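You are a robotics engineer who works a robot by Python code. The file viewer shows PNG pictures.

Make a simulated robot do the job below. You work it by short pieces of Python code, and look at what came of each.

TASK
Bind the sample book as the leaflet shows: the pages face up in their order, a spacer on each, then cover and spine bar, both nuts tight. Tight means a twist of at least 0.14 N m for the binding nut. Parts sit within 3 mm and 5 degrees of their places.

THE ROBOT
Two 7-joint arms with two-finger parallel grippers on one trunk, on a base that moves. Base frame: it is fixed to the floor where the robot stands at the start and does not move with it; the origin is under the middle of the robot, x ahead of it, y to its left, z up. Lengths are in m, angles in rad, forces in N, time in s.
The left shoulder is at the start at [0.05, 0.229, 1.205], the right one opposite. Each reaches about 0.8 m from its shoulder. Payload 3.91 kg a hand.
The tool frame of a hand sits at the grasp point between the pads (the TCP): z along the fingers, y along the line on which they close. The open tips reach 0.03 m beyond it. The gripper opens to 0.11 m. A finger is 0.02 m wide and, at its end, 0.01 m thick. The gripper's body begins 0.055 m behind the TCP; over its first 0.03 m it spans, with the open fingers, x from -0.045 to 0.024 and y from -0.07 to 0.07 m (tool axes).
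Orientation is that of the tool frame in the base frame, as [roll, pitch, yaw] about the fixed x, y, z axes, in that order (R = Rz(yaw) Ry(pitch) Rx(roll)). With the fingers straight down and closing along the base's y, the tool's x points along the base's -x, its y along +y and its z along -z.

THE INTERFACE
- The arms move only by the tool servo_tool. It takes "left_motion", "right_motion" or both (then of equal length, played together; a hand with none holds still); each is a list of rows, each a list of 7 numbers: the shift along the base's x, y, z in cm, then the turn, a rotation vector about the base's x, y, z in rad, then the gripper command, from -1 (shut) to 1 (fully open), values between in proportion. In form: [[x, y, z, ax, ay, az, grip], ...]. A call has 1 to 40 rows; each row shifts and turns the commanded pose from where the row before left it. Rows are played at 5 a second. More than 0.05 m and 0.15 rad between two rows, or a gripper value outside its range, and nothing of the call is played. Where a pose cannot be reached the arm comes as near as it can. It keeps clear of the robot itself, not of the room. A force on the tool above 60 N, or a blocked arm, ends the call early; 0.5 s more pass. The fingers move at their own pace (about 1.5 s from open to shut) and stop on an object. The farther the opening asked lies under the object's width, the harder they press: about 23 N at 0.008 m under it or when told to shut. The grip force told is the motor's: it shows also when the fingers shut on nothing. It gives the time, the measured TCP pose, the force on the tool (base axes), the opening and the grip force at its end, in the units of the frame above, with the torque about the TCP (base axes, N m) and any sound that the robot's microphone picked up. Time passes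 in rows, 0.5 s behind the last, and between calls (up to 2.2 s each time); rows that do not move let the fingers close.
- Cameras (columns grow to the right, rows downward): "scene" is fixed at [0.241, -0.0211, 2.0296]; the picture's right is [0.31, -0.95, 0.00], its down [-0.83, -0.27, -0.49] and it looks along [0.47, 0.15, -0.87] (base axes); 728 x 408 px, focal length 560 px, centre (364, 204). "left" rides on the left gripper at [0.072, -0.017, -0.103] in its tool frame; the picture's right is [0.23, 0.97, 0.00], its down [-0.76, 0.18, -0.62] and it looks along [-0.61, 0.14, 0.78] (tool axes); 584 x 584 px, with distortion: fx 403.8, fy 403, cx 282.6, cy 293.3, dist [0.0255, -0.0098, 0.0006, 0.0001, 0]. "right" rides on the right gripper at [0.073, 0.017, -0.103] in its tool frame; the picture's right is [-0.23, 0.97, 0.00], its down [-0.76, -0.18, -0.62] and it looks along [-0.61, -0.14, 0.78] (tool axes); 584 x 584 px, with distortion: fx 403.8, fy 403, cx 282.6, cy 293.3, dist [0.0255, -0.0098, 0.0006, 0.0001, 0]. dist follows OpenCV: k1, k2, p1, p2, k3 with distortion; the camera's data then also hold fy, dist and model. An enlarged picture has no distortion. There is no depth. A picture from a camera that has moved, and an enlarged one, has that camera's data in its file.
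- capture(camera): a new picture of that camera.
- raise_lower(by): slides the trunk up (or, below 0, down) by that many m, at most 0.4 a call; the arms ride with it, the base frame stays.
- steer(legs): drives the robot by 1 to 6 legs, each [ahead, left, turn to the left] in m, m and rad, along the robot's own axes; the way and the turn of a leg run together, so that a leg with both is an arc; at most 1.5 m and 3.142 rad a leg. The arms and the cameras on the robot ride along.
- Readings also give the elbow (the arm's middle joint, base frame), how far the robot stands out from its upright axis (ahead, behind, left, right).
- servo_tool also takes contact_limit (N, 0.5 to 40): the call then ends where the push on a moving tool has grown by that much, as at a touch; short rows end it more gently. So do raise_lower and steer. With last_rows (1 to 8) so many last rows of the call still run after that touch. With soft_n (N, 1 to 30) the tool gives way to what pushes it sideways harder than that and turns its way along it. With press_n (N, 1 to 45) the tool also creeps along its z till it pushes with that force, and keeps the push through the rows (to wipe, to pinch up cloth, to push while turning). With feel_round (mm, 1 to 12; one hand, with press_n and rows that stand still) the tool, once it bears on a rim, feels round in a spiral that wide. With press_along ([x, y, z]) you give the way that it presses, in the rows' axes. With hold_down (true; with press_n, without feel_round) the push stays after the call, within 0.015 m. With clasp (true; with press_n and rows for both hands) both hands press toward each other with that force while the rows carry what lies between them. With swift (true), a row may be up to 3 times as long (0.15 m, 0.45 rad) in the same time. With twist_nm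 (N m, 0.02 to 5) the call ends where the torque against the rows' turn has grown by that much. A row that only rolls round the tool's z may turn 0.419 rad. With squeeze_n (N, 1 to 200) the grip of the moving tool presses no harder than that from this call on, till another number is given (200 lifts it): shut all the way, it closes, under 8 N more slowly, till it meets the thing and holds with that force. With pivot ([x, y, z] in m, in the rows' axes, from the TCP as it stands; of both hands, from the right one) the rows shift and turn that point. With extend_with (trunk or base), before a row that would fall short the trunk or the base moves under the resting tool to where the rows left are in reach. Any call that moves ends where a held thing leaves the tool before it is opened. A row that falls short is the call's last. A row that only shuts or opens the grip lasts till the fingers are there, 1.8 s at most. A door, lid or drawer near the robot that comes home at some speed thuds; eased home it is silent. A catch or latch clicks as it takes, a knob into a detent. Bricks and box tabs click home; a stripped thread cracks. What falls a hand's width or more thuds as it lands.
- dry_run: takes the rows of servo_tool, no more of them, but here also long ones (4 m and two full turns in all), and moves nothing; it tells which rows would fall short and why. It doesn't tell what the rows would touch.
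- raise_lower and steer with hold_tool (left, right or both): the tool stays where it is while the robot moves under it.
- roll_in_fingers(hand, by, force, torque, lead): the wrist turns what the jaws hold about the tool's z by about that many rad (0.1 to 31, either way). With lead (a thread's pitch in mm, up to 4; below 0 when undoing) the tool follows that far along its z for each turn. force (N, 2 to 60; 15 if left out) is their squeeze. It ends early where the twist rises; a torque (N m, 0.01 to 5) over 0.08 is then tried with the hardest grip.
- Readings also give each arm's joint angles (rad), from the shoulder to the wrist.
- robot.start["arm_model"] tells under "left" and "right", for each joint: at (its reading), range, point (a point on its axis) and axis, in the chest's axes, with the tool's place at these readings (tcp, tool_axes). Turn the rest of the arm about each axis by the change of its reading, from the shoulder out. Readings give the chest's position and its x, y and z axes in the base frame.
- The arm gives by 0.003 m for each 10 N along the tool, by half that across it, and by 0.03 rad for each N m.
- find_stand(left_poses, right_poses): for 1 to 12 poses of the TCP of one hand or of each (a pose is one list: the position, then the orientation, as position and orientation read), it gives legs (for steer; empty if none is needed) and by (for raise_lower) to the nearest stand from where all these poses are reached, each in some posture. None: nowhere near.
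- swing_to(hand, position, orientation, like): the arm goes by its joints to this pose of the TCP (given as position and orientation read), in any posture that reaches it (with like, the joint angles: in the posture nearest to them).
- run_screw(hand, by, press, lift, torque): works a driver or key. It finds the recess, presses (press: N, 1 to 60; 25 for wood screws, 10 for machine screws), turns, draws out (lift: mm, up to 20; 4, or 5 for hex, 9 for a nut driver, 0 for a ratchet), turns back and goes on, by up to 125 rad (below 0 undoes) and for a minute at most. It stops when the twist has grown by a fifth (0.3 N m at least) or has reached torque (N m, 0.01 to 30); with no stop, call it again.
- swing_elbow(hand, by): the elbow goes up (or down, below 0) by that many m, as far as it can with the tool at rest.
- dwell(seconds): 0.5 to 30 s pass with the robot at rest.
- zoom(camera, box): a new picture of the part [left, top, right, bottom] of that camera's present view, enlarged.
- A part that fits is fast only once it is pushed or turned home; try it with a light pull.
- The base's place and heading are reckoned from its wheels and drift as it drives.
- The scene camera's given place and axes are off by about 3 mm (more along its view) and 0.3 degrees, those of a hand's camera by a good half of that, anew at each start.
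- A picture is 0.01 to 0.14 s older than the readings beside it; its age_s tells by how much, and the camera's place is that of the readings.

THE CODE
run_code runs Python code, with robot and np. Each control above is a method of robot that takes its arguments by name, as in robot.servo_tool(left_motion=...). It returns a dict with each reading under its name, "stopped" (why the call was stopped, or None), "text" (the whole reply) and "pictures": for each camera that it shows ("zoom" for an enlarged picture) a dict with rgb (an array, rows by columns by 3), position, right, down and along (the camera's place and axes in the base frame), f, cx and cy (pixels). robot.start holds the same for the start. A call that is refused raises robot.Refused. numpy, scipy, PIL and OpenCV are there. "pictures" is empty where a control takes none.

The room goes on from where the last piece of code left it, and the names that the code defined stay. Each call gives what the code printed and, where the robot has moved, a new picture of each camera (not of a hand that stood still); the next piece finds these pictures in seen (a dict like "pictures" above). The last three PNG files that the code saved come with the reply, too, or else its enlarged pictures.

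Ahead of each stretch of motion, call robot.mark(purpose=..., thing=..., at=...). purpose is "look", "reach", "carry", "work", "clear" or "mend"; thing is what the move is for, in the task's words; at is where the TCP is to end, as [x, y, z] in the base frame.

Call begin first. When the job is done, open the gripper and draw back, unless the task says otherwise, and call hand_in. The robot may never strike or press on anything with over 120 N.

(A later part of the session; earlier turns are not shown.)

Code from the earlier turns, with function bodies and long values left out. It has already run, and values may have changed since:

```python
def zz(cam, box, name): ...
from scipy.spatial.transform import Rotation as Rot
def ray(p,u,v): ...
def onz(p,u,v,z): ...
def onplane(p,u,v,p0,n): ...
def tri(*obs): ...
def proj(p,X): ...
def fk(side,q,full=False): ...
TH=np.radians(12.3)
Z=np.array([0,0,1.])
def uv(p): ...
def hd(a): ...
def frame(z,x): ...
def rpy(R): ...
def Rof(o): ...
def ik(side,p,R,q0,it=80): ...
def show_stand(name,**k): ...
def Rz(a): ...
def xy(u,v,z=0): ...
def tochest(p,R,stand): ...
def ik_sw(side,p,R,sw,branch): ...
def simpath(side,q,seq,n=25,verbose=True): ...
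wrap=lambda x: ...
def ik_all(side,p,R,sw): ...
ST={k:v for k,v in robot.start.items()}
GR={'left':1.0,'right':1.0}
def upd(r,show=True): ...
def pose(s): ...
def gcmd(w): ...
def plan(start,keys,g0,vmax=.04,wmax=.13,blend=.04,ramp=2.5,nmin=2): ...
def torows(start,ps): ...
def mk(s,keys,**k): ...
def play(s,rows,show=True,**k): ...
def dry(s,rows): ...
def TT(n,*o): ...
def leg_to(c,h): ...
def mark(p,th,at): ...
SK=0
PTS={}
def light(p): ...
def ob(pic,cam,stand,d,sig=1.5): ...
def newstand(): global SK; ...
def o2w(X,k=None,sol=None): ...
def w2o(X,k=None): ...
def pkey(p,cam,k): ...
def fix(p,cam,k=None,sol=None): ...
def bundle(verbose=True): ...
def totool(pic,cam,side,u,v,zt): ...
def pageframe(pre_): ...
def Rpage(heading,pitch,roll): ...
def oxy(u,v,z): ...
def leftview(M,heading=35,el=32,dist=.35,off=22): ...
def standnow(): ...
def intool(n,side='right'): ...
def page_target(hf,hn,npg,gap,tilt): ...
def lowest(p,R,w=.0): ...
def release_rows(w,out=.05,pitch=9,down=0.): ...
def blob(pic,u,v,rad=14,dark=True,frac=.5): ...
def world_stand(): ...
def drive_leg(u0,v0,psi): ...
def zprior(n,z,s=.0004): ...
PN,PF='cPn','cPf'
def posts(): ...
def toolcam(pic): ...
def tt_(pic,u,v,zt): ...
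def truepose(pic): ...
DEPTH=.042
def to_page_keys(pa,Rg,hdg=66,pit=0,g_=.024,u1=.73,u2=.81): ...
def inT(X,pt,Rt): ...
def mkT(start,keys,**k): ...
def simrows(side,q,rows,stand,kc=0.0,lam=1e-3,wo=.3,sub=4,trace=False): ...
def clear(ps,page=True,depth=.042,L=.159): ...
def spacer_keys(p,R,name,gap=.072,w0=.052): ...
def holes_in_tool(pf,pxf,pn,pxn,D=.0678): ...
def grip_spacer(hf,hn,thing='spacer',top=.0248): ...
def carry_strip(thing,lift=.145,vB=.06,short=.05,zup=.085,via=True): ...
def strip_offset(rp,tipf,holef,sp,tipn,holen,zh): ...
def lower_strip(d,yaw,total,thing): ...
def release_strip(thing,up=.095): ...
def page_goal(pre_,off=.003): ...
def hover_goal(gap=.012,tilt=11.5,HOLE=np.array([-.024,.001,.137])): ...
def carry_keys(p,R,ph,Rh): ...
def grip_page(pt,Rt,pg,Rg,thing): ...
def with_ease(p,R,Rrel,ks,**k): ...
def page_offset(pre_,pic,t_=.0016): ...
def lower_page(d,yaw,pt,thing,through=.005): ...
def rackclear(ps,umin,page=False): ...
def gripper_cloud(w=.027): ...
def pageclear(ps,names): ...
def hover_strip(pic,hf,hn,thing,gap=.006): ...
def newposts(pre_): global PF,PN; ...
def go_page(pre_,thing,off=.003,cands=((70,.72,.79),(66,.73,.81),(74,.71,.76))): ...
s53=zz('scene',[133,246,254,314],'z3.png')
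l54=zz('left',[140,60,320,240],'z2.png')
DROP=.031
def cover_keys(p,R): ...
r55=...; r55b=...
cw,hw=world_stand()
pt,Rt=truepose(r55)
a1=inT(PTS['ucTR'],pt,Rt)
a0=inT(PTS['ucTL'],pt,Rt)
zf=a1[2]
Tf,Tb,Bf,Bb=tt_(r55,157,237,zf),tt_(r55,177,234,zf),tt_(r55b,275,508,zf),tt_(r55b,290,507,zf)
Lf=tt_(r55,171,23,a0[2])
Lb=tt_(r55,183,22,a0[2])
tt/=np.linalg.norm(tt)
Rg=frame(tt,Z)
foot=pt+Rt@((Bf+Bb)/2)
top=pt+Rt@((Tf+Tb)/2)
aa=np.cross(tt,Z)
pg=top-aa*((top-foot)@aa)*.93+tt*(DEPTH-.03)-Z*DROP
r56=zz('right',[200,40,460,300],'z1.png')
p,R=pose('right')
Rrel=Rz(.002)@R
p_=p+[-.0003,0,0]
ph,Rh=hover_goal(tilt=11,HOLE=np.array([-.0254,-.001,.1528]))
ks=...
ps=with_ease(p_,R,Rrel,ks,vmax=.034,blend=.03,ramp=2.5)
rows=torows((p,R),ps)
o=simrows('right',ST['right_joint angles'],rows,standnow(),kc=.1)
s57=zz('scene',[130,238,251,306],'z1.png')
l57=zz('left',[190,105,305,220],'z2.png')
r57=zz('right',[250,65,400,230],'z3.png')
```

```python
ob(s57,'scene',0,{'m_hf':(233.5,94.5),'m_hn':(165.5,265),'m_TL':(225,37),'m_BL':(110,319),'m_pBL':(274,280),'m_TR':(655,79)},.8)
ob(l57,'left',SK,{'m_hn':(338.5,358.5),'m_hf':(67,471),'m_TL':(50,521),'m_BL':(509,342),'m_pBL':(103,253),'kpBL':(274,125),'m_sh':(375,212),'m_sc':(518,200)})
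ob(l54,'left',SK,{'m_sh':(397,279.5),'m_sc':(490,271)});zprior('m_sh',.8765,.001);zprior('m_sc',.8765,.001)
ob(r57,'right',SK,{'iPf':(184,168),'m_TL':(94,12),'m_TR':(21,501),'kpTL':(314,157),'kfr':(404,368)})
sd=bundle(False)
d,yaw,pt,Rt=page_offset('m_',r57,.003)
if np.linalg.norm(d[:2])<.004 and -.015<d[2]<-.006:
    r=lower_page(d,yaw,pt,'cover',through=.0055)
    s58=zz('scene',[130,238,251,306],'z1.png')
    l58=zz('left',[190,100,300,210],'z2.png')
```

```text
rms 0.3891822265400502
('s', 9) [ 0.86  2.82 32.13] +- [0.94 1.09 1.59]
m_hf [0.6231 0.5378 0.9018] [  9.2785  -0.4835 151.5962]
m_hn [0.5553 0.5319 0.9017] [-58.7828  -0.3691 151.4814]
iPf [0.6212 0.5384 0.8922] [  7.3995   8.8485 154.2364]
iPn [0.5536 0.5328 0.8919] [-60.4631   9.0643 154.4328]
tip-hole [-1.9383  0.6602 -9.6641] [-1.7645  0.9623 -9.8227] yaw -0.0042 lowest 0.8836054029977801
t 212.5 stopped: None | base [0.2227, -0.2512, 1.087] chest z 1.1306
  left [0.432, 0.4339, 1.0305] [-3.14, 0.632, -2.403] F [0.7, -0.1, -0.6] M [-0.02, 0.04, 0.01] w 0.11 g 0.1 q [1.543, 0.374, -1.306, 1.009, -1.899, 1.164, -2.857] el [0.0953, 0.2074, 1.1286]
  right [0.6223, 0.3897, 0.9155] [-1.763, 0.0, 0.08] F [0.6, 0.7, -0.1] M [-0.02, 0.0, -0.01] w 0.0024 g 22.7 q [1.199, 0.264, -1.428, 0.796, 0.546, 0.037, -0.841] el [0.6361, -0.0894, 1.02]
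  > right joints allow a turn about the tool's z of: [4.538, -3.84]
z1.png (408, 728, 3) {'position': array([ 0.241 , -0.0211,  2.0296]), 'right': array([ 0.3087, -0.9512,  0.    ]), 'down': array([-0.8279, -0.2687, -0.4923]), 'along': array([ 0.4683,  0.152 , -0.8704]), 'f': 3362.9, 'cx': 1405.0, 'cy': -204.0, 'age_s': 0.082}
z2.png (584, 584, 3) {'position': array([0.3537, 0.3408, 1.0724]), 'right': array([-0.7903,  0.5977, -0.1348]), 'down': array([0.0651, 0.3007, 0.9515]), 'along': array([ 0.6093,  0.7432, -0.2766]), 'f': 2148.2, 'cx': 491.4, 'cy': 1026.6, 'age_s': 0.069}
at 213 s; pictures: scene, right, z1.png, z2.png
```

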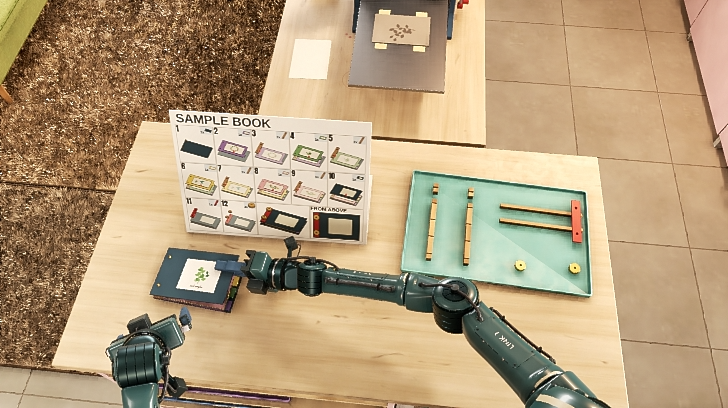

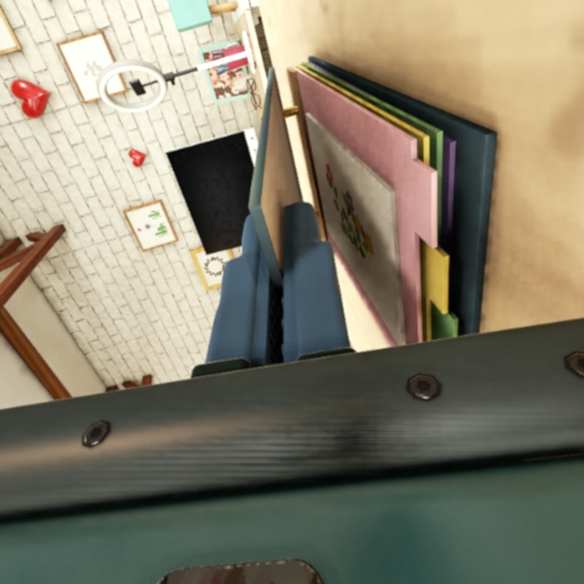

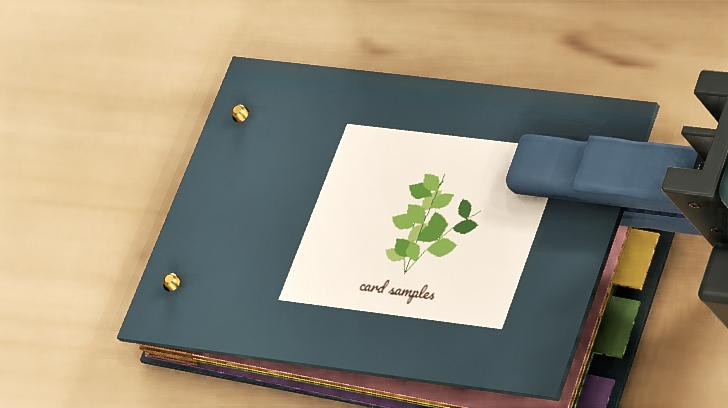

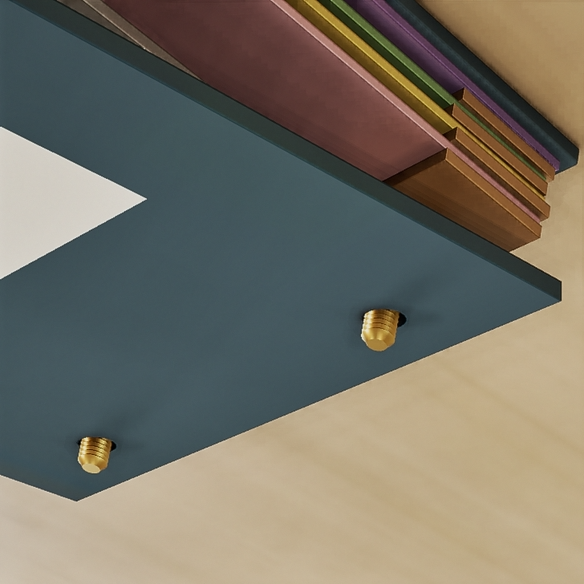

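```python
p,R=pose('right')
ps=release_rows(.033,out=.064,down=.001)
print([round(float(lowest(a_,b_,.033)),4) for a_,b_,_ in ps])
rows1=torows((p,R),ps);e1=ps[-1][:2];dry('right',rows1)
mark('clear','cover',e1[0])
r=play('right',rows1,show=False);print(r['stopped'],ST['right_wrist_force'],ST['right_joint angles'],ST['right_elbow'])
l59=zz('left',[175,55,325,205],'z1.png')
s59=zz('scene',[133,244,254,314],'z2.png')
```

```text
[0.8691, 0.8691, 0.8691, 0.8691, 0.8691, 0.8703, 0.8731, 0.8771, 0.8818, 0.8818, 0.8818]
11 rows: every row is in reach
None [0.8, 0.2, 0.3] [1.264, 0.51, -1.534, 1.21, 0.588, -0.213, -0.761] [0.6864, -0.1385, 1.0443]
z1.png (584, 584, 3) {'position': array([0.3537, 0.3407, 1.0725]), 'right': array([-0.7901,  0.5979, -0.135 ]), 'down': array([0.065 , 0.3007, 0.9515]), 'along': array([ 0.6095,  0.7431, -0.2765]), 'f': 1574.6, 'cx': 418.6, 'cy': 926.4, 'age_s': 0.07}
z2.png (408, 728, 3) {'position': array([ 0.241 , -0.0211,  2.0296]), 'right': array([ 0.3087, -0.9512,  0.    ]), 'down': array([-0.8279, -0.2687, -0.4923]), 'along': array([ 0.4683,  0.152 , -0.8704]), 'f': 3266.8, 'cx': 1357.8, 'cy': -233.1, 'age_s': 0.084}
at 216 s; pictures: scene, right, z1.png, z2.png
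```

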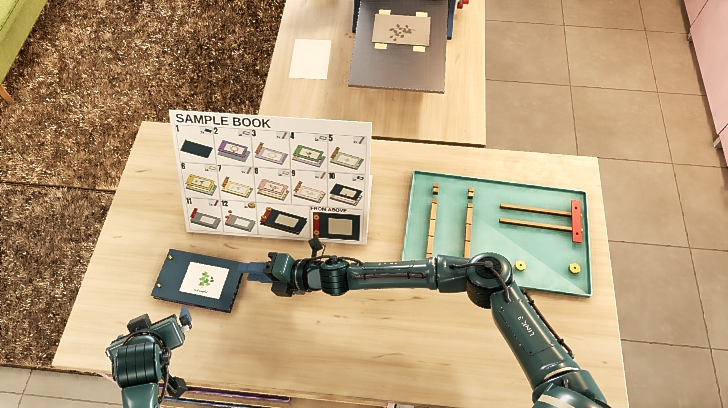

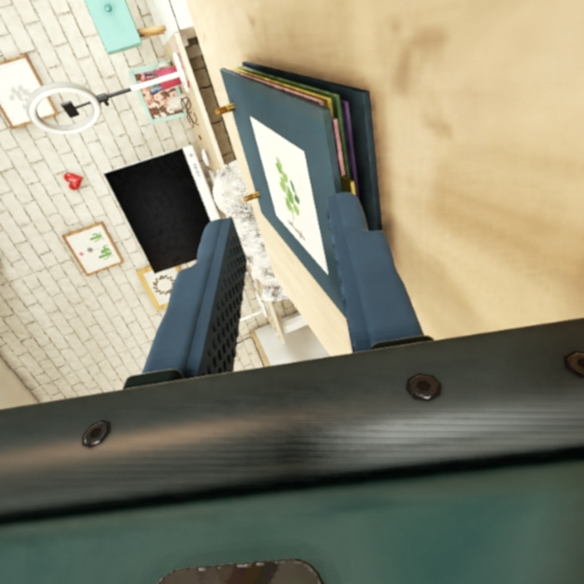

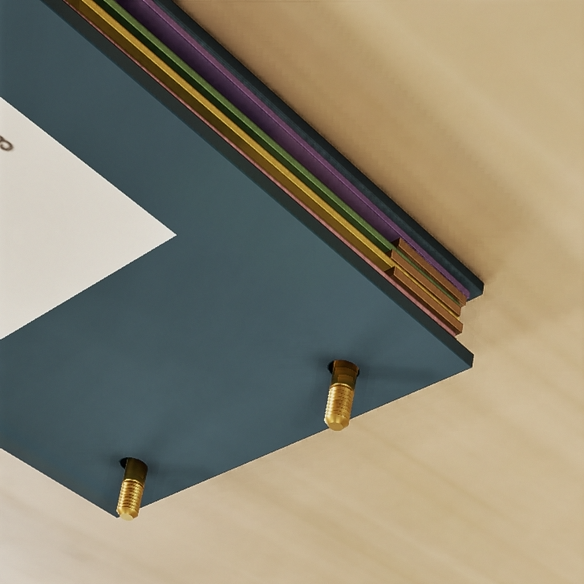

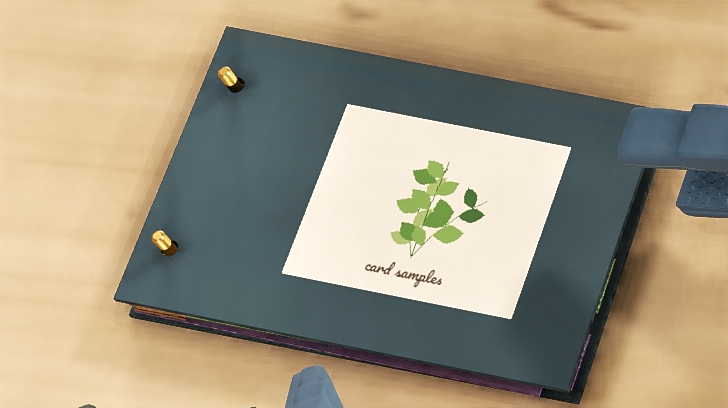

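```python
p,R=pose('right')
ks,psp,Rsp=spacer_keys(p,R,'s5',w0=.033);psp[2]=.8785
ks=[(p+[.003,-.04,.035],R,gcmd(.033)),(oxy(.69,-.02,1.0),Rpage(92,45,90),gcmd(.03)),(oxy(.79,-.29,1.0),Rpage(97,78,90),gcmd(.028)),(psp+Z*.105-Rsp[:,0]*.015,Rsp,gcmd(.027)),(psp+Z*.072,Rsp,gcmd(.027))]
ps=plan((p,R),ks,GR['right'],blend=.03);rows=torows((p,R),ps);d=dry('right',rows);clear(ps,page=False)
o=simrows('right',ST['right_joint angles'],rows,standnow(),kc=.1);print(np.round(o[-1],2),o[:,7].min())
if 'every row' in d['text']:
    mark('reach','spine bar',psp+Z*.025)
    r=play('right',rows)
    r60=zz('right',[160,40,400,290],'z1.png')
    s60=zz('scene',[133,244,254,314],'z2.png')
    print(proj(fix(r60,'right'),[PTS['t'+n] for n in ('s5f','s5n')]))
```

```text
23 rows: every row is in reach
clearance: left hand 0.138 leaflet 0.053 over rack -0.013
[ 1.1   1.74 -1.18  1.24  1.67 -1.53 -2.67  1.15  0.  ] 1.048333796491308
t 221.2 stopped: None | base [0.2227, -0.2512, 1.087] chest z 1.1301
  left [0.432, 0.4339, 1.0305] [-3.14, 0.632, -2.403] F [0.0, -0.8, 0.3] M [-0.02, 0.01, -0.01] w 0.11 g 0.0 q [1.545, 0.374, -1.306, 1.009, -1.899, 1.166, -2.857] el [0.0956, 0.2087, 1.1272]
  right [0.9663, -0.3261, 0.9494] [3.135, 0.003, 0.13] F [0.0, -0.7, -0.4] M [0.04, 0.02, 0.02] w 0.0271 g 0.1 q [1.707, 1.712, -1.644, 1.229, 1.529, -1.628, -2.67] el [0.7098, -0.4779, 1.1246]
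  > right joints allow a turn about the tool's z of: [5.585, -0.349]
z1.png (584, 584, 3) {'position': array([ 1.0413, -0.3327,  1.0526]), 'right': array([-0.0991, -0.9951,  0.0066]), 'down': array([-0.7759,  0.0814,  0.6256]), 'along': array([-0.623 ,  0.057 , -0.7801]), 'f': 948.3, 'cx': 298.0, 'cy': 591.7, 'age_s': 0.08}
z2.png (408, 728, 3) {'position': array([ 0.241 , -0.0211,  2.0296]), 'right': array([ 0.3087, -0.9512,  0.    ]), 'down': array([-0.8279, -0.2687, -0.4923]), 'along': array([ 0.4683,  0.152 , -0.8704]), 'f': 3266.8, 'cx': 1357.8, 'cy': -233.1, 'age_s': 0.069}
[[252.8528 152.5936]
 [334.2455 487.6221]]
at 221 s; pictures: scene, right, z1.png, z2.png
```

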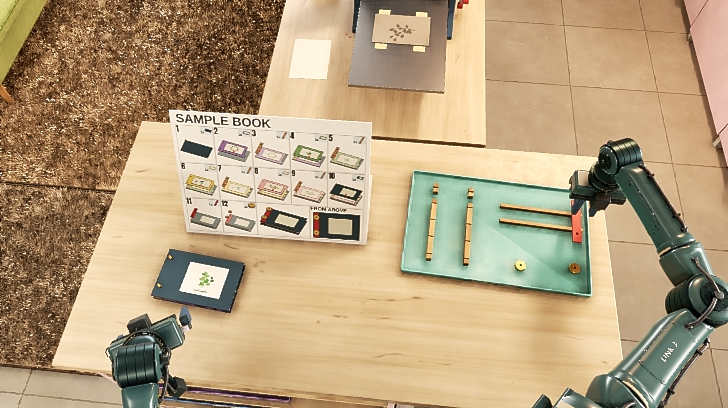

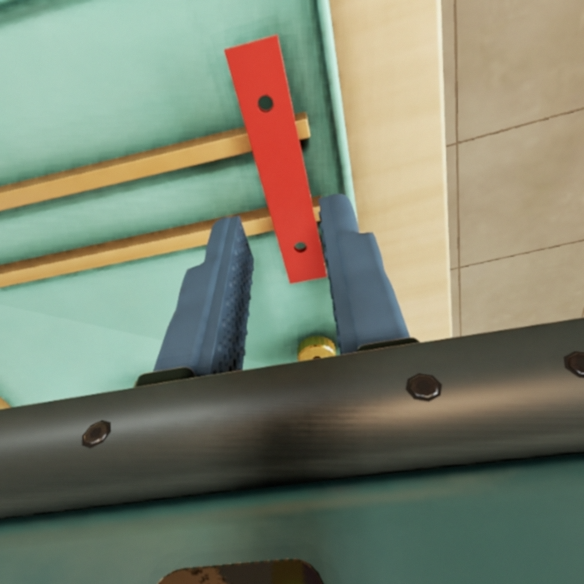

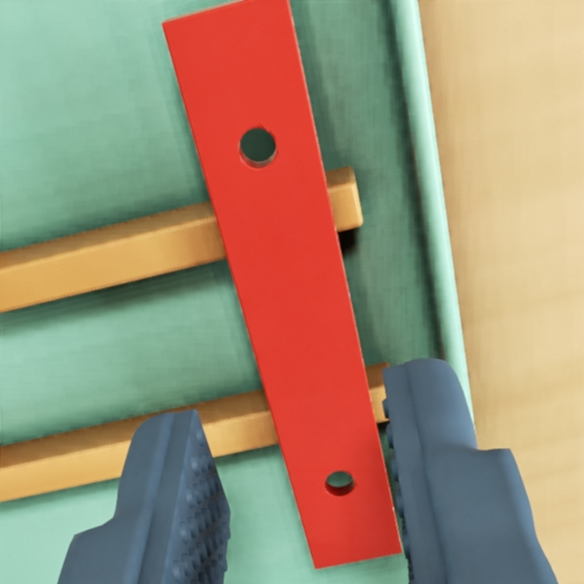

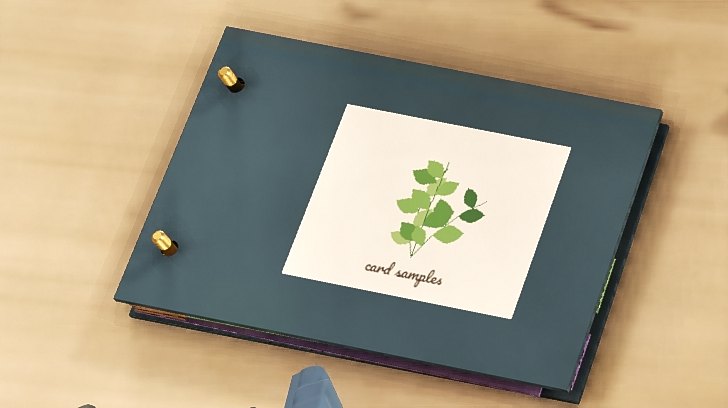

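```python
hf,hn=holes_in_tool(r60,(257.5,146.5),r60,(340,483));print(hf*1000,hn*1000,'rim',tt_(r60,428,280,hf[2]+.005)*1000)
rim=tt_(r60,428,280,hf[2]+.005)[1]-(hf+hn)[1]/2
if rim>.026:
    r=grip_spacer(hf,hn,thing='spine bar',top=.024)
    r61=zz('right',[190,90,400,340],'z3.png')
    if .018<ST['right_gripper_width']<.0205 and not r['stopped']:
        r=carry_strip('spine bar',lift=.08,short=.056,via=False)
        r62=zz('right',[85,60,335,330],'z1.png')
        s62=zz('scene',[133,240,254,308],'z2.png')
```

```text
[34.9451  0.791  70.6063] [-32.8545   1.0302  70.6063] rim [ 3.9981 25.6174 75.6063]
at 221 s; pictures: none, as the robot has not moved
```

```python
p,R=pose('right');ds=R@(hf-hn);ds[2]=0;Rs=frame(-Z,ds);c=p+R@((hf+hn)/2);tg=c+Z*.0246+Rs[:,1]*(-.0004)
mark('reach','spine bar',tg)
g_=gcmd(.0235)
rows=mk('right',[(np.r_[tg[:2],p[2]-.015],Rs,gcmd(.024)),(tg,Rs,gcmd(.024))],vmax=.012,blend=.01)
for row in rows: row[6]=gcmd(.024)
r=play('right',rows+[[0,0,0,0,0,0,-1]])
r61=zz('right',[190,90,400,340],'z3.png')
if .018<ST['right_gripper_width']<.0205 and not r['stopped']:
    r=carry_strip('spine bar',lift=.08,short=.056,via=False)
    if r:
        r62=zz('right',[85,60,335,330],'z1.png')
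        s62=zz('scene',[133,240,254,308],'z2.png')
```

```text
t 223.4 stopped: None | base [0.2227, -0.2512, 1.087] chest z 1.1301
  left [0.432, 0.4339, 1.0305] [-3.14, 0.632, -2.403] F [-0.2, 1.1, 0.1] M [-0.02, -0.03, 0.02] w 0.11 g 0.0 q [1.545, 0.374, -1.306, 1.009, -1.899, 1.166, -2.857] el [0.0956, 0.2087, 1.1272]
  right [0.9668, -0.3273, 0.9044] [-3.139, 0.006, 0.129] F [0.3, 0.4, 0.0] M [0.02, -0.01, -0.02] w 0.0192 g 23.2 q [1.635, 1.709, -1.745, 1.213, 1.604, -1.468, -2.681] el [0.7098, -0.4759, 1.1253]
  > right joints allow a turn about the tool's z of: [5.585, -0.175]
z3.png (584, 584, 3) {'position': array([ 1.0427, -0.3343,  1.0075]), 'right': array([-0.0993, -0.995 ,  0.0005]), 'down': array([-0.7742,  0.0775,  0.6281]), 'along': array([-0.6251,  0.062 , -0.7781]), 'f': 945.1, 'cx': 263.0, 'cy': 474.4, 'age_s': 0.065}
clearance: left hand 0.209 leaflet 0.105 over rack -0.027
20 rows: every row is in reach
None 0.0192
t 230.7 stopped: None | base [0.1388, 0.0979, 1.045] chest z 1.1273
  left [0.3803, 0.7683, 1.0301] [-3.141, 0.629, -2.445] F [-0.1, 0.3, 0.6] M [0.02, -0.01, -0.01] w 0.11 g 0.0 q [1.543, 0.37, -1.288, 1.005, -1.908, 1.178, -2.861] el [0.0361, 0.557, 1.1234]
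  right [0.589, 0.4825, 0.9763] [-3.14, -0.003, 0.09] F [0.7, 0.8, -0.7] M [0.01, -0.03, -0.03] w 0.0192 g 23.0 q [1.681, 0.562, -1.623, 1.286, 1.655, -1.602, -1.463] el [0.6301, 0.1835, 1.1565]
z1.png (584, 584, 3) {'position': array([0.6624, 0.4723, 1.0803]), 'right': array([-0.1392, -0.9903, -0.0013]), 'down': array([-0.7761,  0.1083,  0.6213]), 'along': array([-0.6151,  0.0874, -0.7836]), 'f': 876.7, 'cx': 448.4, 'cy': 504.1, 'age_s': 0.067}
z2.png (408, 728, 3) {'position': array([ 0.241 , -0.0211,  2.0296]), 'right': array([ 0.3087, -0.9512,  0.    ]), 'down': array([-0.8279, -0.2687, -0.4923]), 'along': array([ 0.4683,  0.152 , -0.8704]), 'f': 3362.9, 'cx': 1387.0, 'cy': -216.0, 'age_s': 0.089}
at 231 s; pictures: scene, right, left, z3.png, z1.png, z2.png
```

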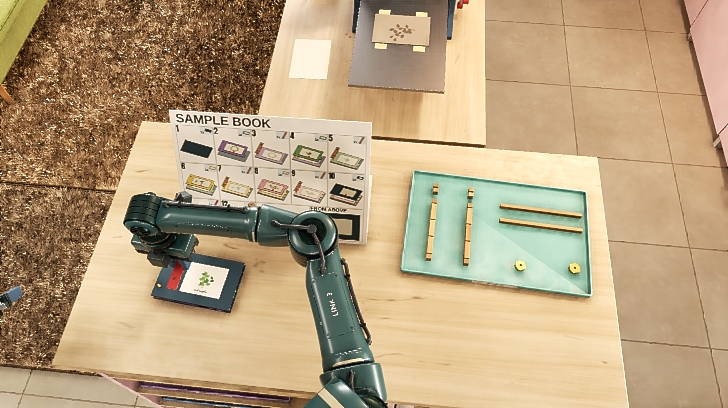

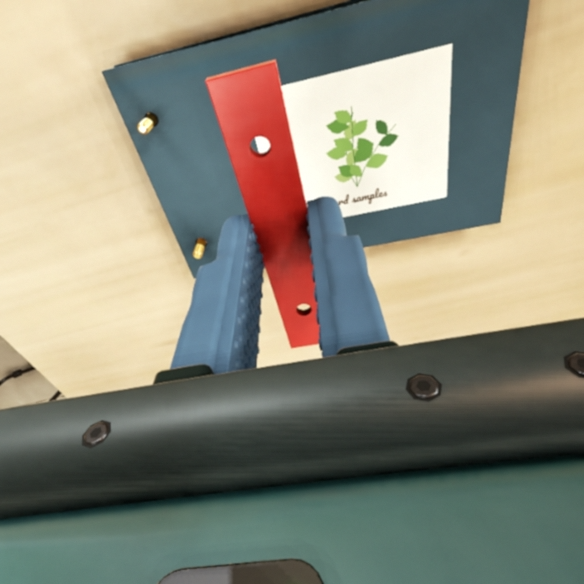

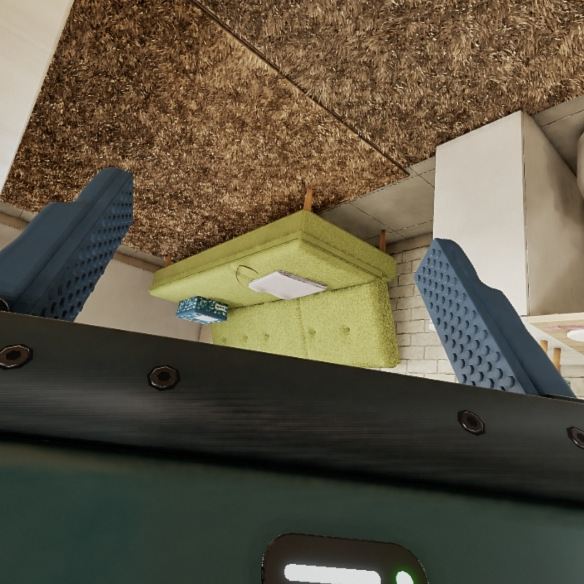

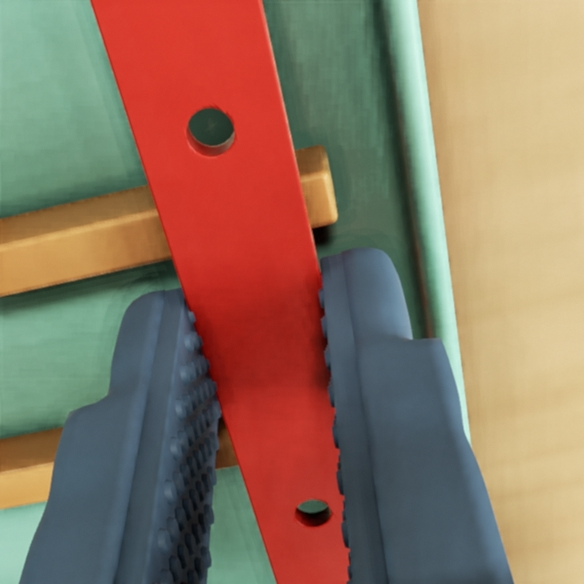

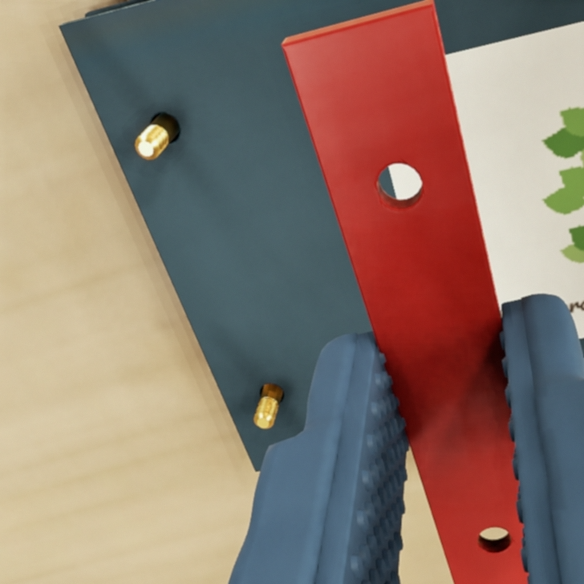

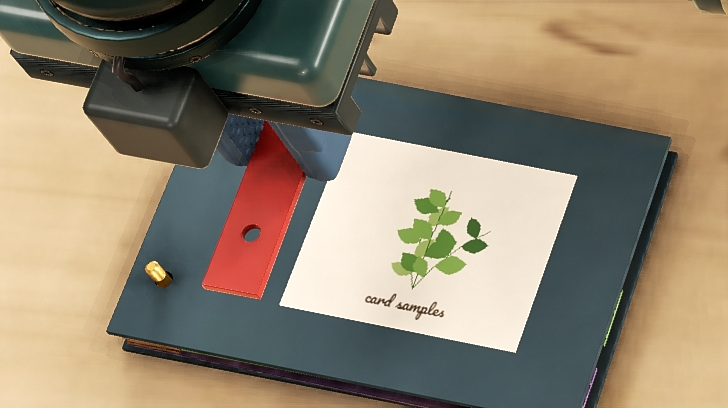

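```python
ob(s60,'scene',0,{'nTL':(226,27),'nlTR':(571.5,147.5),'nlBR':(512,318.5),'nlBL':(281.5,273),'nBR':(570,389),'nBL':(114,299)},.8)
ob(l59,'left',9,{'iPn':(337.5,425.5),'iPf':(127.5,516.5),'nlBL':(177,235),'nBL':(473,366)})
ob(r62,'right',SK,{'iPf':(145.5,149.5),'iPn':(263.5,423),'nTL':(60,27)},1.2)
ob(seen['right'],'right',SK,{'nlTR':(452.5,43.5),'nlBR':(447,196.5),'nBR':(500,222)},.7)
sd=bundle(False)
hf,hn=holes_in_tool(r62,(400,185),r62,(494.5,539.5));print(hf,hn,holes_in_tool(r62,(145.5,149.5),r62,(263.5,423)));print([PTS[n][2] for n in ('nTL','nlTR','nlBL','nBL')])
r=hover_strip(r62,hf,hn,'spine bar',gap=.008)
s63=zz('scene',[110,240,231,308],'z1.png')
r63=zz('right',[215,100,315,200],'z2.png')
```

```text
rms 0.3906890149474551
('s', 10) [-6.74 -2.98 31.91] +- [1.47 1.68 3.14]
[0.0336 0.0004 0.0248] [-0.0342  0.0005  0.0248] (array([ 0.0338, -0.0557,  0.0841]), array([-0.034 , -0.0558,  0.0841]))
[np.float64(0.8784929430355859), np.float64(0.8790575916543423), np.float64(0.8793131558049441), np.float64(0.8785131399614945)]
[-0.0002  0.0005  0.0004] [ 33.723  -55.732   84.6483] [-34.1772 -56.118   84.7094]
t 232.6 stopped: None | base [0.1387, 0.0983, 1.045] chest z 1.1273
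  left [0.3802, 0.7685, 1.0304] [-3.141, 0.629, -2.445] F [0.2, 0.2, -1.3] M [0.02, -0.03, 0.03] w 0.11 g 0.0 q [1.543, 0.37, -1.288, 1.005, -1.908, 1.178, -2.862] el [0.0363, 0.5579, 1.1232]
  right [0.5835, 0.5405, 0.925] [3.14, -0.003, 0.082] F [0.9, -0.2, -0.7] M [0.02, -0.01, -0.03] w 0.0192 g 23.0 q [1.576, 0.342, -1.627, 0.946, 1.606, -1.531, -1.574] el [0.5878, 0.2399, 1.1298]
  > right joints allow a turn about the tool's z of: [4.538, -1.396]
z1.png (408, 728, 3) {'position': array([ 0.241 , -0.0211,  2.0296]), 'right': array([ 0.3087, -0.9512,  0.    ]), 'down': array([-0.8279, -0.2687, -0.4923]), 'along': array([ 0.4683,  0.152 , -0.8704]), 'f': 3362.9, 'cx': 1525.0, 'cy': -216.0, 'age_s': 0.073}
z2.png (584, 584, 3) {'position': array([0.6584, 0.5288, 1.0288]), 'right': array([-0.1467, -0.9891,  0.0006]), 'down': array([-0.7747,  0.1153,  0.6218]), 'along': array([-0.6151,  0.0908, -0.7832]), 'f': 2362.0, 'cx': 394.6, 'cy': 1128.9, 'age_s': 0.085}
at 233 s; pictures: scene, right, z1.png, z2.png
```

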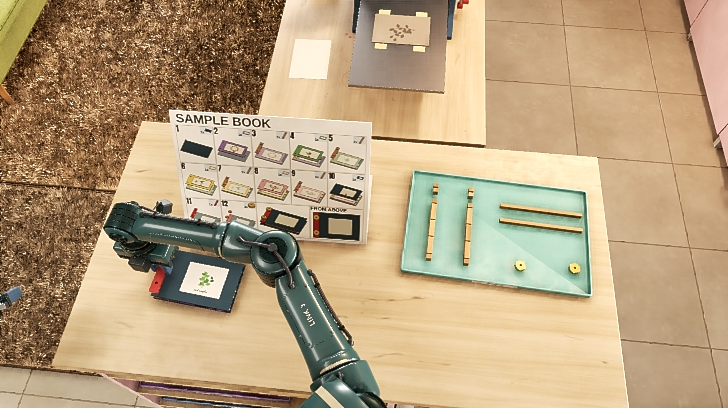

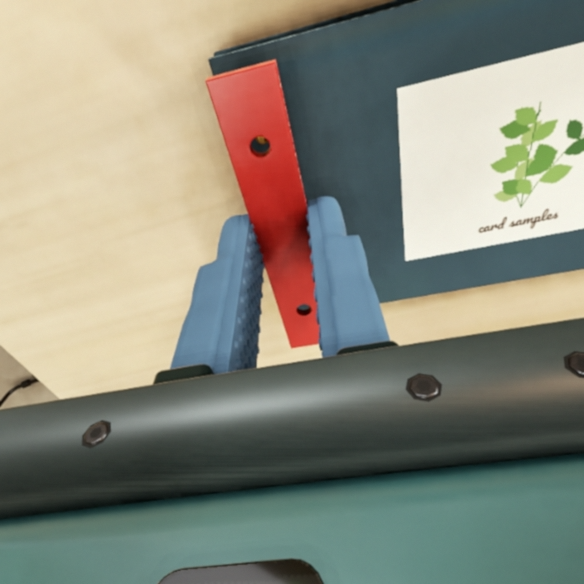

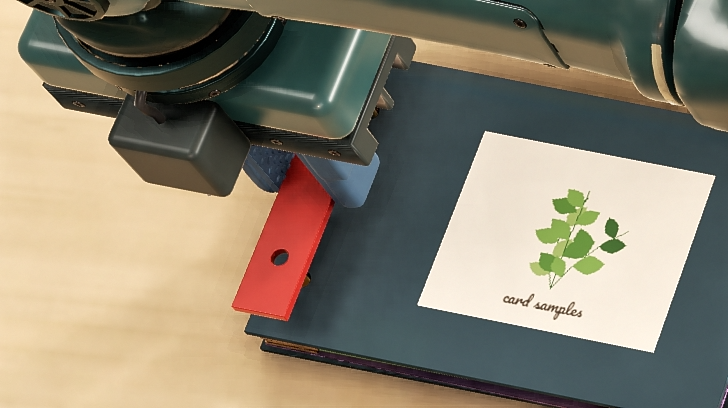

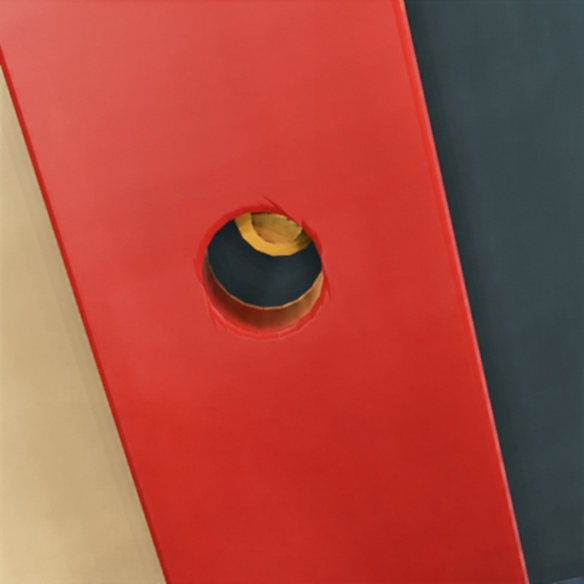

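```python
d,yaw,g_=strip_offset(r63,(277,217),(264,271),s63,(290.3,267),(280,257),hf[2])
ztop=.879;tipz=PTS[PN][2]+g_-(.03-hf[2]);total=tipz-ztop-.0015;print(ztop,tipz,total)
r=lower_strip(d,yaw,total,'spine bar')
r64=zz('right',[170,60,420,350],'z1.png')
s64=zz('scene',[110,240,231,308],'z2.png')
```

```text
gap 9.1 far [-0.0659 -0.3324 -9.0646] near [-0.0233 -0.8397 -9.0648] yaw 0.0075
0.879 0.8957976873695194 0.015297687369519366
t 234.2 stopped: None | base [0.1387, 0.0983, 1.045] chest z 1.1273
  left [0.3802, 0.7685, 1.0303] [-3.141, 0.629, -2.445] F [0.6, 0.3, 0.0] M [0.0, -0.03, -0.01] w 0.11 g 0.0 q [1.543, 0.37, -1.288, 1.005, -1.908, 1.178, -2.862] el [0.0363, 0.5579, 1.1232]
  right [0.5847, 0.5391, 0.9107] [3.139, -0.002, 0.09] F [0.2, -0.5, 0.8] M [0.01, -0.02, 0.0] w 0.0192 g 22.9 q [1.55, 0.347, -1.63, 0.955, 1.59, -1.508, -1.578] el [0.5882, 0.24, 1.1189]
  > right joints allow a turn about the tool's z of: [4.538, -1.396]
z1.png (584, 584, 3) {'position': array([0.6576, 0.5295, 1.0138]), 'right': array([-0.1386, -0.9904,  0.    ]), 'down': array([-0.7756,  0.1085,  0.6218]), 'along': array([-0.6158,  0.0861, -0.7831]), 'f': 815.8, 'cx': 267.0, 'cy': 469.2, 'age_s': 0.079}
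z2.png (408, 728, 3) {'position': array([ 0.241 , -0.0211,  2.0296]), 'right': array([ 0.3087, -0.9512,  0.    ]), 'down': array([-0.8279, -0.2687, -0.4923]), 'along': array([ 0.4683,  0.152 , -0.8704]), 'f': 3362.9, 'cx': 1525.0, 'cy': -216.0, 'age_s': 0.067}
at 234 s; pictures: scene, right, z1.png, z2.png
```

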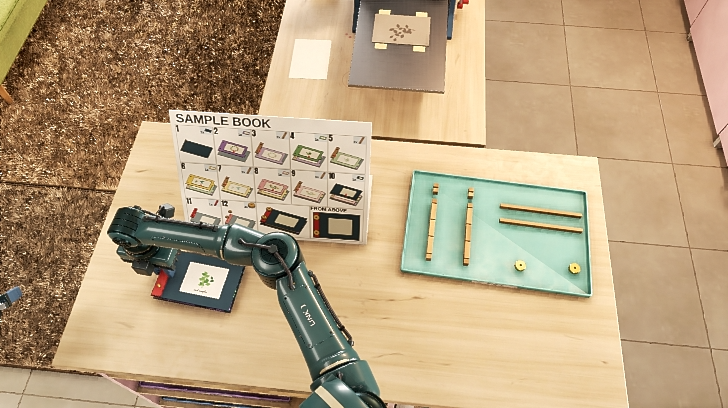

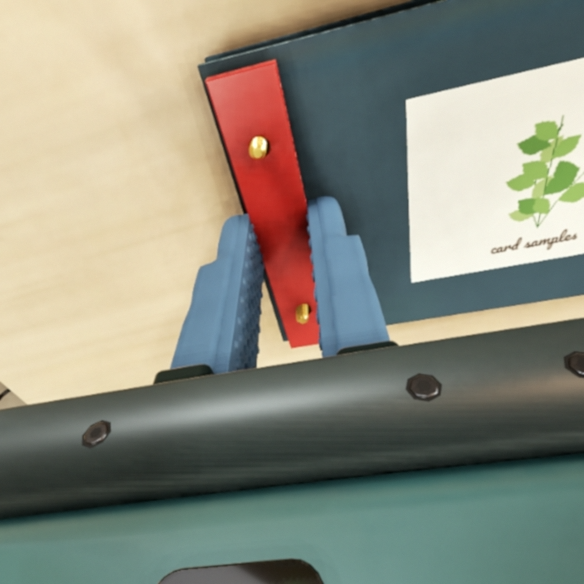

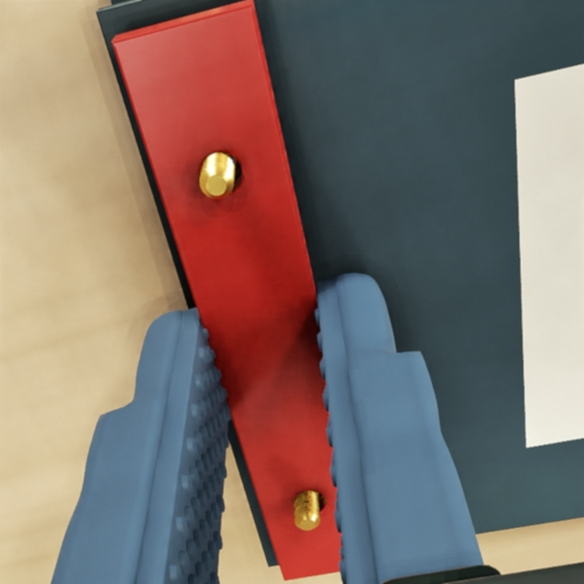

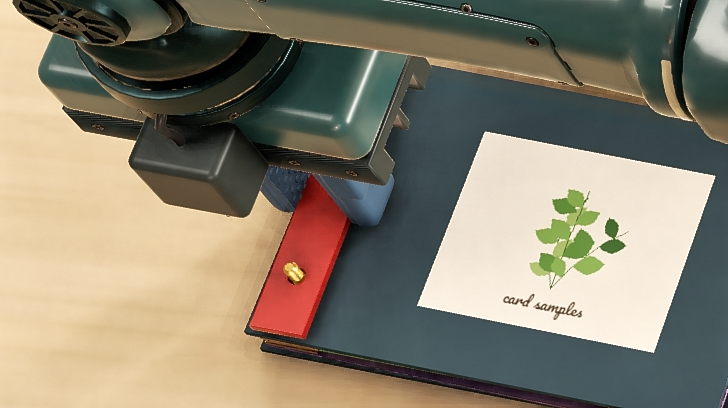

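```python
r=release_strip('spine bar',.075);print(r['stopped'])
r65=zz('right',[170,20,420,270],'z1.png')
s65=zz('scene',[133,244,254,312],'z2.png')
zn2=zz('scene',[490,232,611,300],'z3.png')
```

```text
None
z1.png (584, 584, 3) {'position': array([0.6595, 0.5293, 1.0873]), 'right': array([-0.1386, -0.9904,  0.0001]), 'down': array([-0.776 ,  0.1087,  0.6213]), 'along': array([-0.6153,  0.086 , -0.7835]), 'f': 945.4, 'cx': 263.1, 'cy': 637.2, 'age_s': 0.08}
z2.png (408, 728, 3) {'position': array([ 0.241 , -0.0211,  2.0296]), 'right': array([ 0.3087, -0.9512,  0.    ]), 'down': array([-0.8279, -0.2687, -0.4923]), 'along': array([ 0.4683,  0.152 , -0.8704]), 'f': 3362.9, 'cx': 1387.0, 'cy': -240.0, 'age_s': 0.068}
z3.png (408, 728, 3) {'position': array([ 0.241 , -0.0211,  2.0296]), 'right': array([ 0.3087, -0.9512,  0.    ]), 'down': array([-0.8279, -0.2687, -0.4923]), 'along': array([ 0.4683,  0.152 , -0.8704]), 'f': 3362.9, 'cx': -755.0, 'cy': -168.0, 'age_s': 0.068}
at 237 s; pictures: scene, right, z1.png, z2.png, z3.png
```

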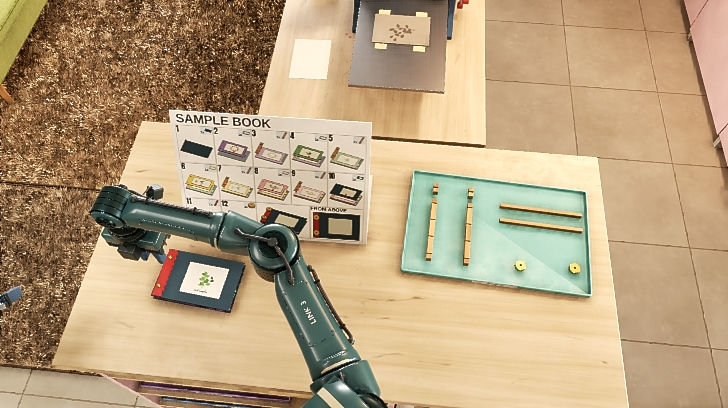

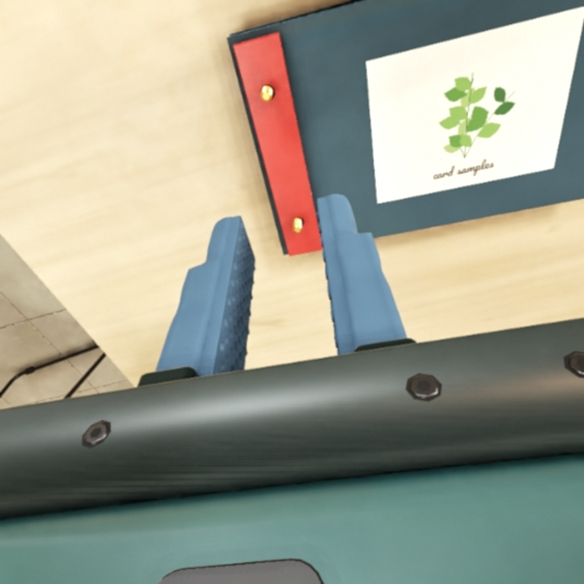

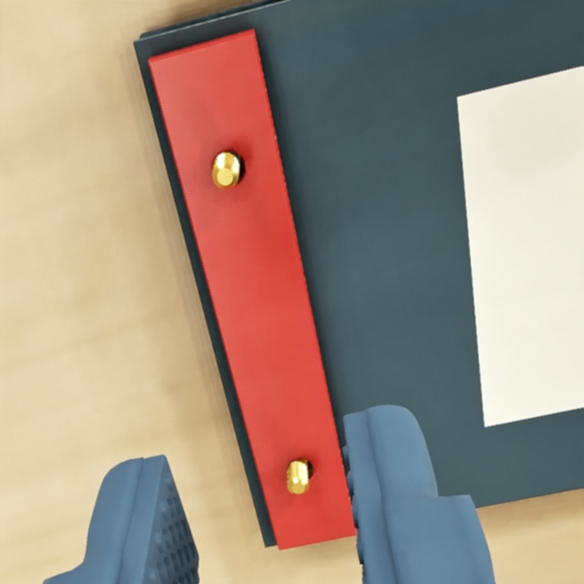

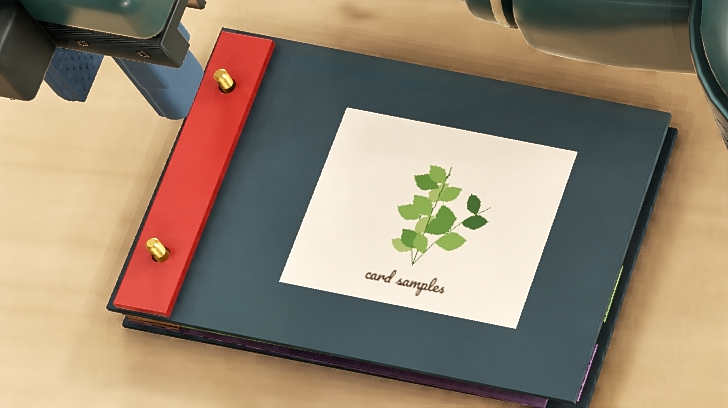

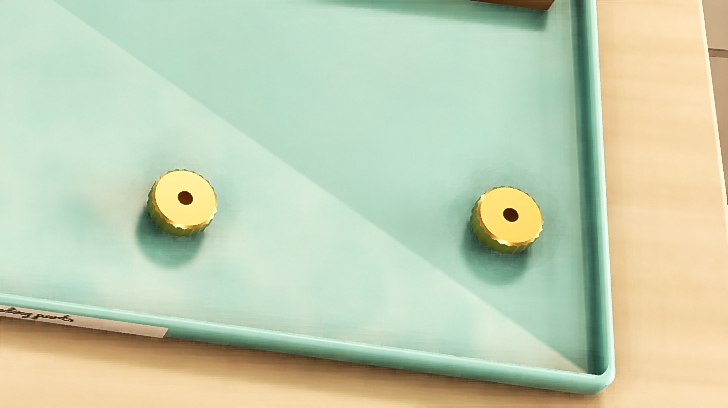

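```python
ob(r65,'right',SK,{'iPf':(225.5,176),'iPn':(298,485),'nTL':(134,41),'nlBL':(484,426)})
ob(s65,'scene',0,{'iPf':(220.3,73.3),'iPn':(152.5,243)},.8)
sd=bundle(False)
Mw=(PTS[PN]+PTS[PF])/2;ew=PTS[PF]-PTS[PN];ew[2]=0;ew/=np.linalg.norm(ew);nw=np.cross(Z,ew)
def bk(X): return np.round([(X-Mw)@ew*1000,-(X-Mw)@nw*1000,X[2]*1000],1)
S=fix(s60,'scene')
print('cover',[bk(onz(S,*px,.879)) for px in [(226,27),(662,110),(570,389),(114,299)]])
S=fix(s53,'scene')
print('back',[bk(onz(S,*px,.8622)) for px in [(678,116.5),(585.5,401),(122.5,312)]])
for nm,ns in (('purple',['cpTL','cpTR','cpBR','cpBL']),('green',['fpTL','fpTR','fpBR','fpBL']),('yellow',['hpTL','hpTR','hpBR','hpBL']),('pink',['kpTL','kpTR','kpBR','kpBL'])):
    print(nm,[bk(PTS[n]) for n in ns])
print(PTS['n1'],PTS['n2'])
NZ=.876;S=fix(zn2,'scene');N1=onz(S,185.5,198,NZ);N2=onz(S,510.5,215,NZ);print(uv(N1),uv(N2),'dia',np.linalg.norm(onz(S,149,206,NZ-.003)-onz(S,217,203,NZ-.003)))
cw,hw=world_stand();print('stand',uv(cw),np.degrees(hw-TH));Sh=cw+Rz(hw)@np.array([.05,-.229,0]);print('shoulder',uv(Sh),[np.linalg.norm((X-Sh)[:2]) for X in (N1,N2,PTS[PF],PTS[PN])])
def Rdown(h): return frame(-Z,hd(h))
p,R=pose('right')
for N in (N1,N2):
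    n_o=w2o(N);ks=[(oxy(.66,.12,1.0),Rdown(-10),0),(oxy(.70,-.15,1.0),Rdown(-45),0),(n_o+Z*.10,Rdown(-70),0),(n_o+Z*.02,Rdown(-70),0)]
    dry('right',torows((p,R),ks));simpath('right',ST['right_joint angles'],[(str(i),tochest(k[0],k[1],standnow())) for i,k in enumerate(ks)])
```

```text
rms 0.39363339103535955
('s', 10) [-7.53 -3.54 31.81] +- [1.32 1.55 2.75]
cover [array([ 56.9, -12.1, 879. ]), array([ 55.6, 164.8, 879. ]), array([-57.4, 164.5, 879. ]), array([-56.6, -12.8, 879. ])]
back [array([ 56.6, 164. , 862.2]), array([-56.5, 164. , 862.2]), array([-56.6, -12.7, 862.2])]
purple [array([ 35.3,  22.5, 865.6]), array([ 33.5, 137.4, 865.6]), array([-38.4, 136.4, 866. ]), array([-36.5,  21.3, 865.7])]
green [array([ 36.7,  22.7, 869.1]), array([ 36.4, 137.6, 869.8]), array([-35.5, 138. , 869.8]), array([-35.1,  22.6, 869.1])]
yellow [array([ 36.6,  22.5, 872.4]), array([ 36.4, 137.2, 872.3]), array([-35.5, 137.5, 872.6]), array([-35.2,  22.3, 872.3])]
pink [array([ 36.4,  23.3, 876.2]), array([ 36.4, 138.2, 876.6]), array([-35.3, 138.2, 876.4]), array([-35.2,  23. , 875.6])]
[ 0.8213 -0.1945  0.8783] [ 0.8504 -0.3098  0.8789]
[ 0.7595 -0.3656  0.876 ] [ 0.7638 -0.4849  0.876 ] dia 0.02544417399589315
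stand [0.1483 0.0646 0.    ] 49.396555017808076
shoulder [ 0.3547 -0.0464  0.    ] [np.float64(0.5154755866493262), np.float64(0.5996751008557316), np.float64(0.5758708418454871), np.float64(0.5437620495547836)]
4 rows: every row is in reach
0          [ 1.74  1.35 -1.56  2.04  1.69 -1.72 -1.22] err 0.0000 elbow dz min 0.015 margin 0.29 dq 0.08
1          [ 1.78  2.1  -1.47  1.99  1.59 -1.87 -1.42] err 0.0000 elbow dz min -0.027 margin 0.14 dq 0.04
2          [ 1.73  2.13 -1.46  1.26  1.41 -1.78 -1.77] err 0.0000 elbow dz min -0.029 margin 0.14 dq 0.04
3          [ 1.83  2.16 -1.73  1.26  1.42 -1.58 -1.77] err 0.0000 elbow dz min -0.043 margin 0.24 dq 0.01
4 rows: every row is in reach
0          [ 1.74  1.35 -1.56  2.04  1.69 -1.72 -1.22] err 0.0000 elbow dz min 0.015 margin 0.29 dq 0.08
1          [ 1.78  2.1  -1.47  1.99  1.59 -1.87 -1.42] err 0.0000 elbow dz min -0.027 margin 0.14 dq 0.04
2          [ 1.59  1.92 -1.31  0.5   1.32 -1.7  -2.31] err 0.0001 elbow dz min -0.030 margin 0.14 dq 0.17
3          [ 1.9   1.94 -1.71  0.5   1.37 -1.55 -2.31] err 0.0000 elbow dz min -0.032 margin 0.31 dq 0.02
at 237 s; pictures: scene
```

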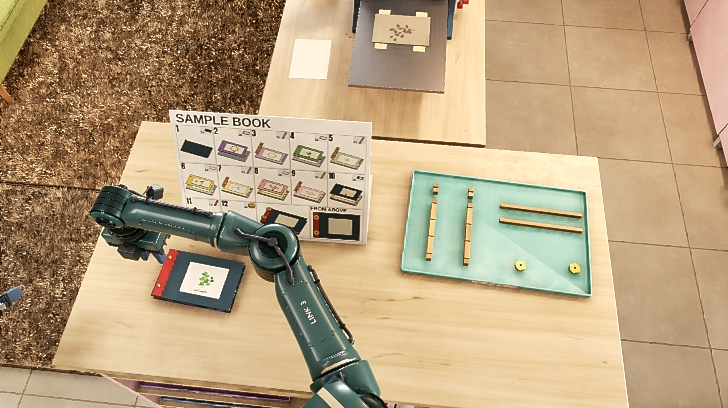

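```python
M,e,n_=posts()
hL=hd(38);zL=hL*np.sin(np.radians(45))-Z*np.cos(np.radians(45));RL=frame(zL,-hL)
CP=M-n_*.122-e*.018;CP[2]=.879
pL=CP-RL@np.array([.01,0,.03])
def cloudL(p,R): 
    c=gripper_cloud(.0).copy();c[:,1]*=-1;return p+c@R.T
def spinclear(P):
    cl=cloudL(pL,RL);best=9
    for a_ in range(0,360,15):
        X=P+Z*.018+gripper_cloud(.034)@Rdown(a_).T;best=min(best,np.linalg.norm(X[:,None]-cl[None],axis=2).min())
    return best
print('spin clearance',spinclear(w2o(PTS[PN])),spinclear(w2o(PTS[PF])),'left lowest',np.sort(cloudL(pL,RL)[:,2])[:12])
n1=w2o(N1);p,R=pose('right')
g_=gcmd(.04)
ksR=[(oxy(.675,.20,1.0),Rdown(0),gcmd(.03)),(oxy(.69,-.10,.995),Rdown(-40),g_),(n1+Z*.10,Rdown(-70),g_),(n1+Z*.068,Rdown(-70),g_)]
psR=plan((p,R),ksR,GR['right'],blend=.04,ramp=3);clear(psR[4:],page=False)
pl,Rl=pose('left')
ksL=[(pL+Z*.07-hL*.05,RL,-1),(pL+Z*.018,RL,-1)]
psL=plan((pl,Rl),ksL,1,vmax=.032,ramp=3)
n=max(len(psR),len(psL)+5);psL=[(pl,Rl,1)]*(n-len(psL))+psL;psR=psR+[psR[-1]]*(n-len(psR))
print('hands apart',min(np.linalg.norm((a_[0]+gripper_cloud(.04)@a_[1].T)[:,None]-cloudL(*b_[:2])[None],axis=2).min() for a_,b_ in zip(psR,psL)))
rowsR=torows((p,R),psR);rowsL=torows((pl,Rl),psL)
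d=robot.dry_run(left_motion=rowsL,right_motion=rowsR);print(n,d['text'])
oL=simrows('left',ST['left_joint angles'],rowsL,standnow(),kc=.1);oR=simrows('right',ST['right_joint angles'],rowsR,standnow(),kc=.1)
print(np.round(oL[-1],2),oL[:,7].min(),np.round(oR[-1],2),oR[:,7].min())
```

```text
spin clearance 0.024083493586216573 0.04365903304921398 left lowest [0.879  0.879  0.8931 0.8931 0.9002 0.9002 0.9037 0.9037 0.9144 0.9144 0.9179 0.9179]
clearance: left hand 0.284 leaflet 0.117 over rack -0.026
hands apart 0.1920332295271859
24 every row is in reach
[ 1.58 -0.25 -1.81  1.35 -2.31  1.15 -1.66  1.13  0.  ] 1.1266962911213212 [ 1.23  2.16 -1.53  1.28  1.82 -1.39 -1.77  1.18  0.  ] 1.1212797860606303
at 237 s; pictures: scene
```

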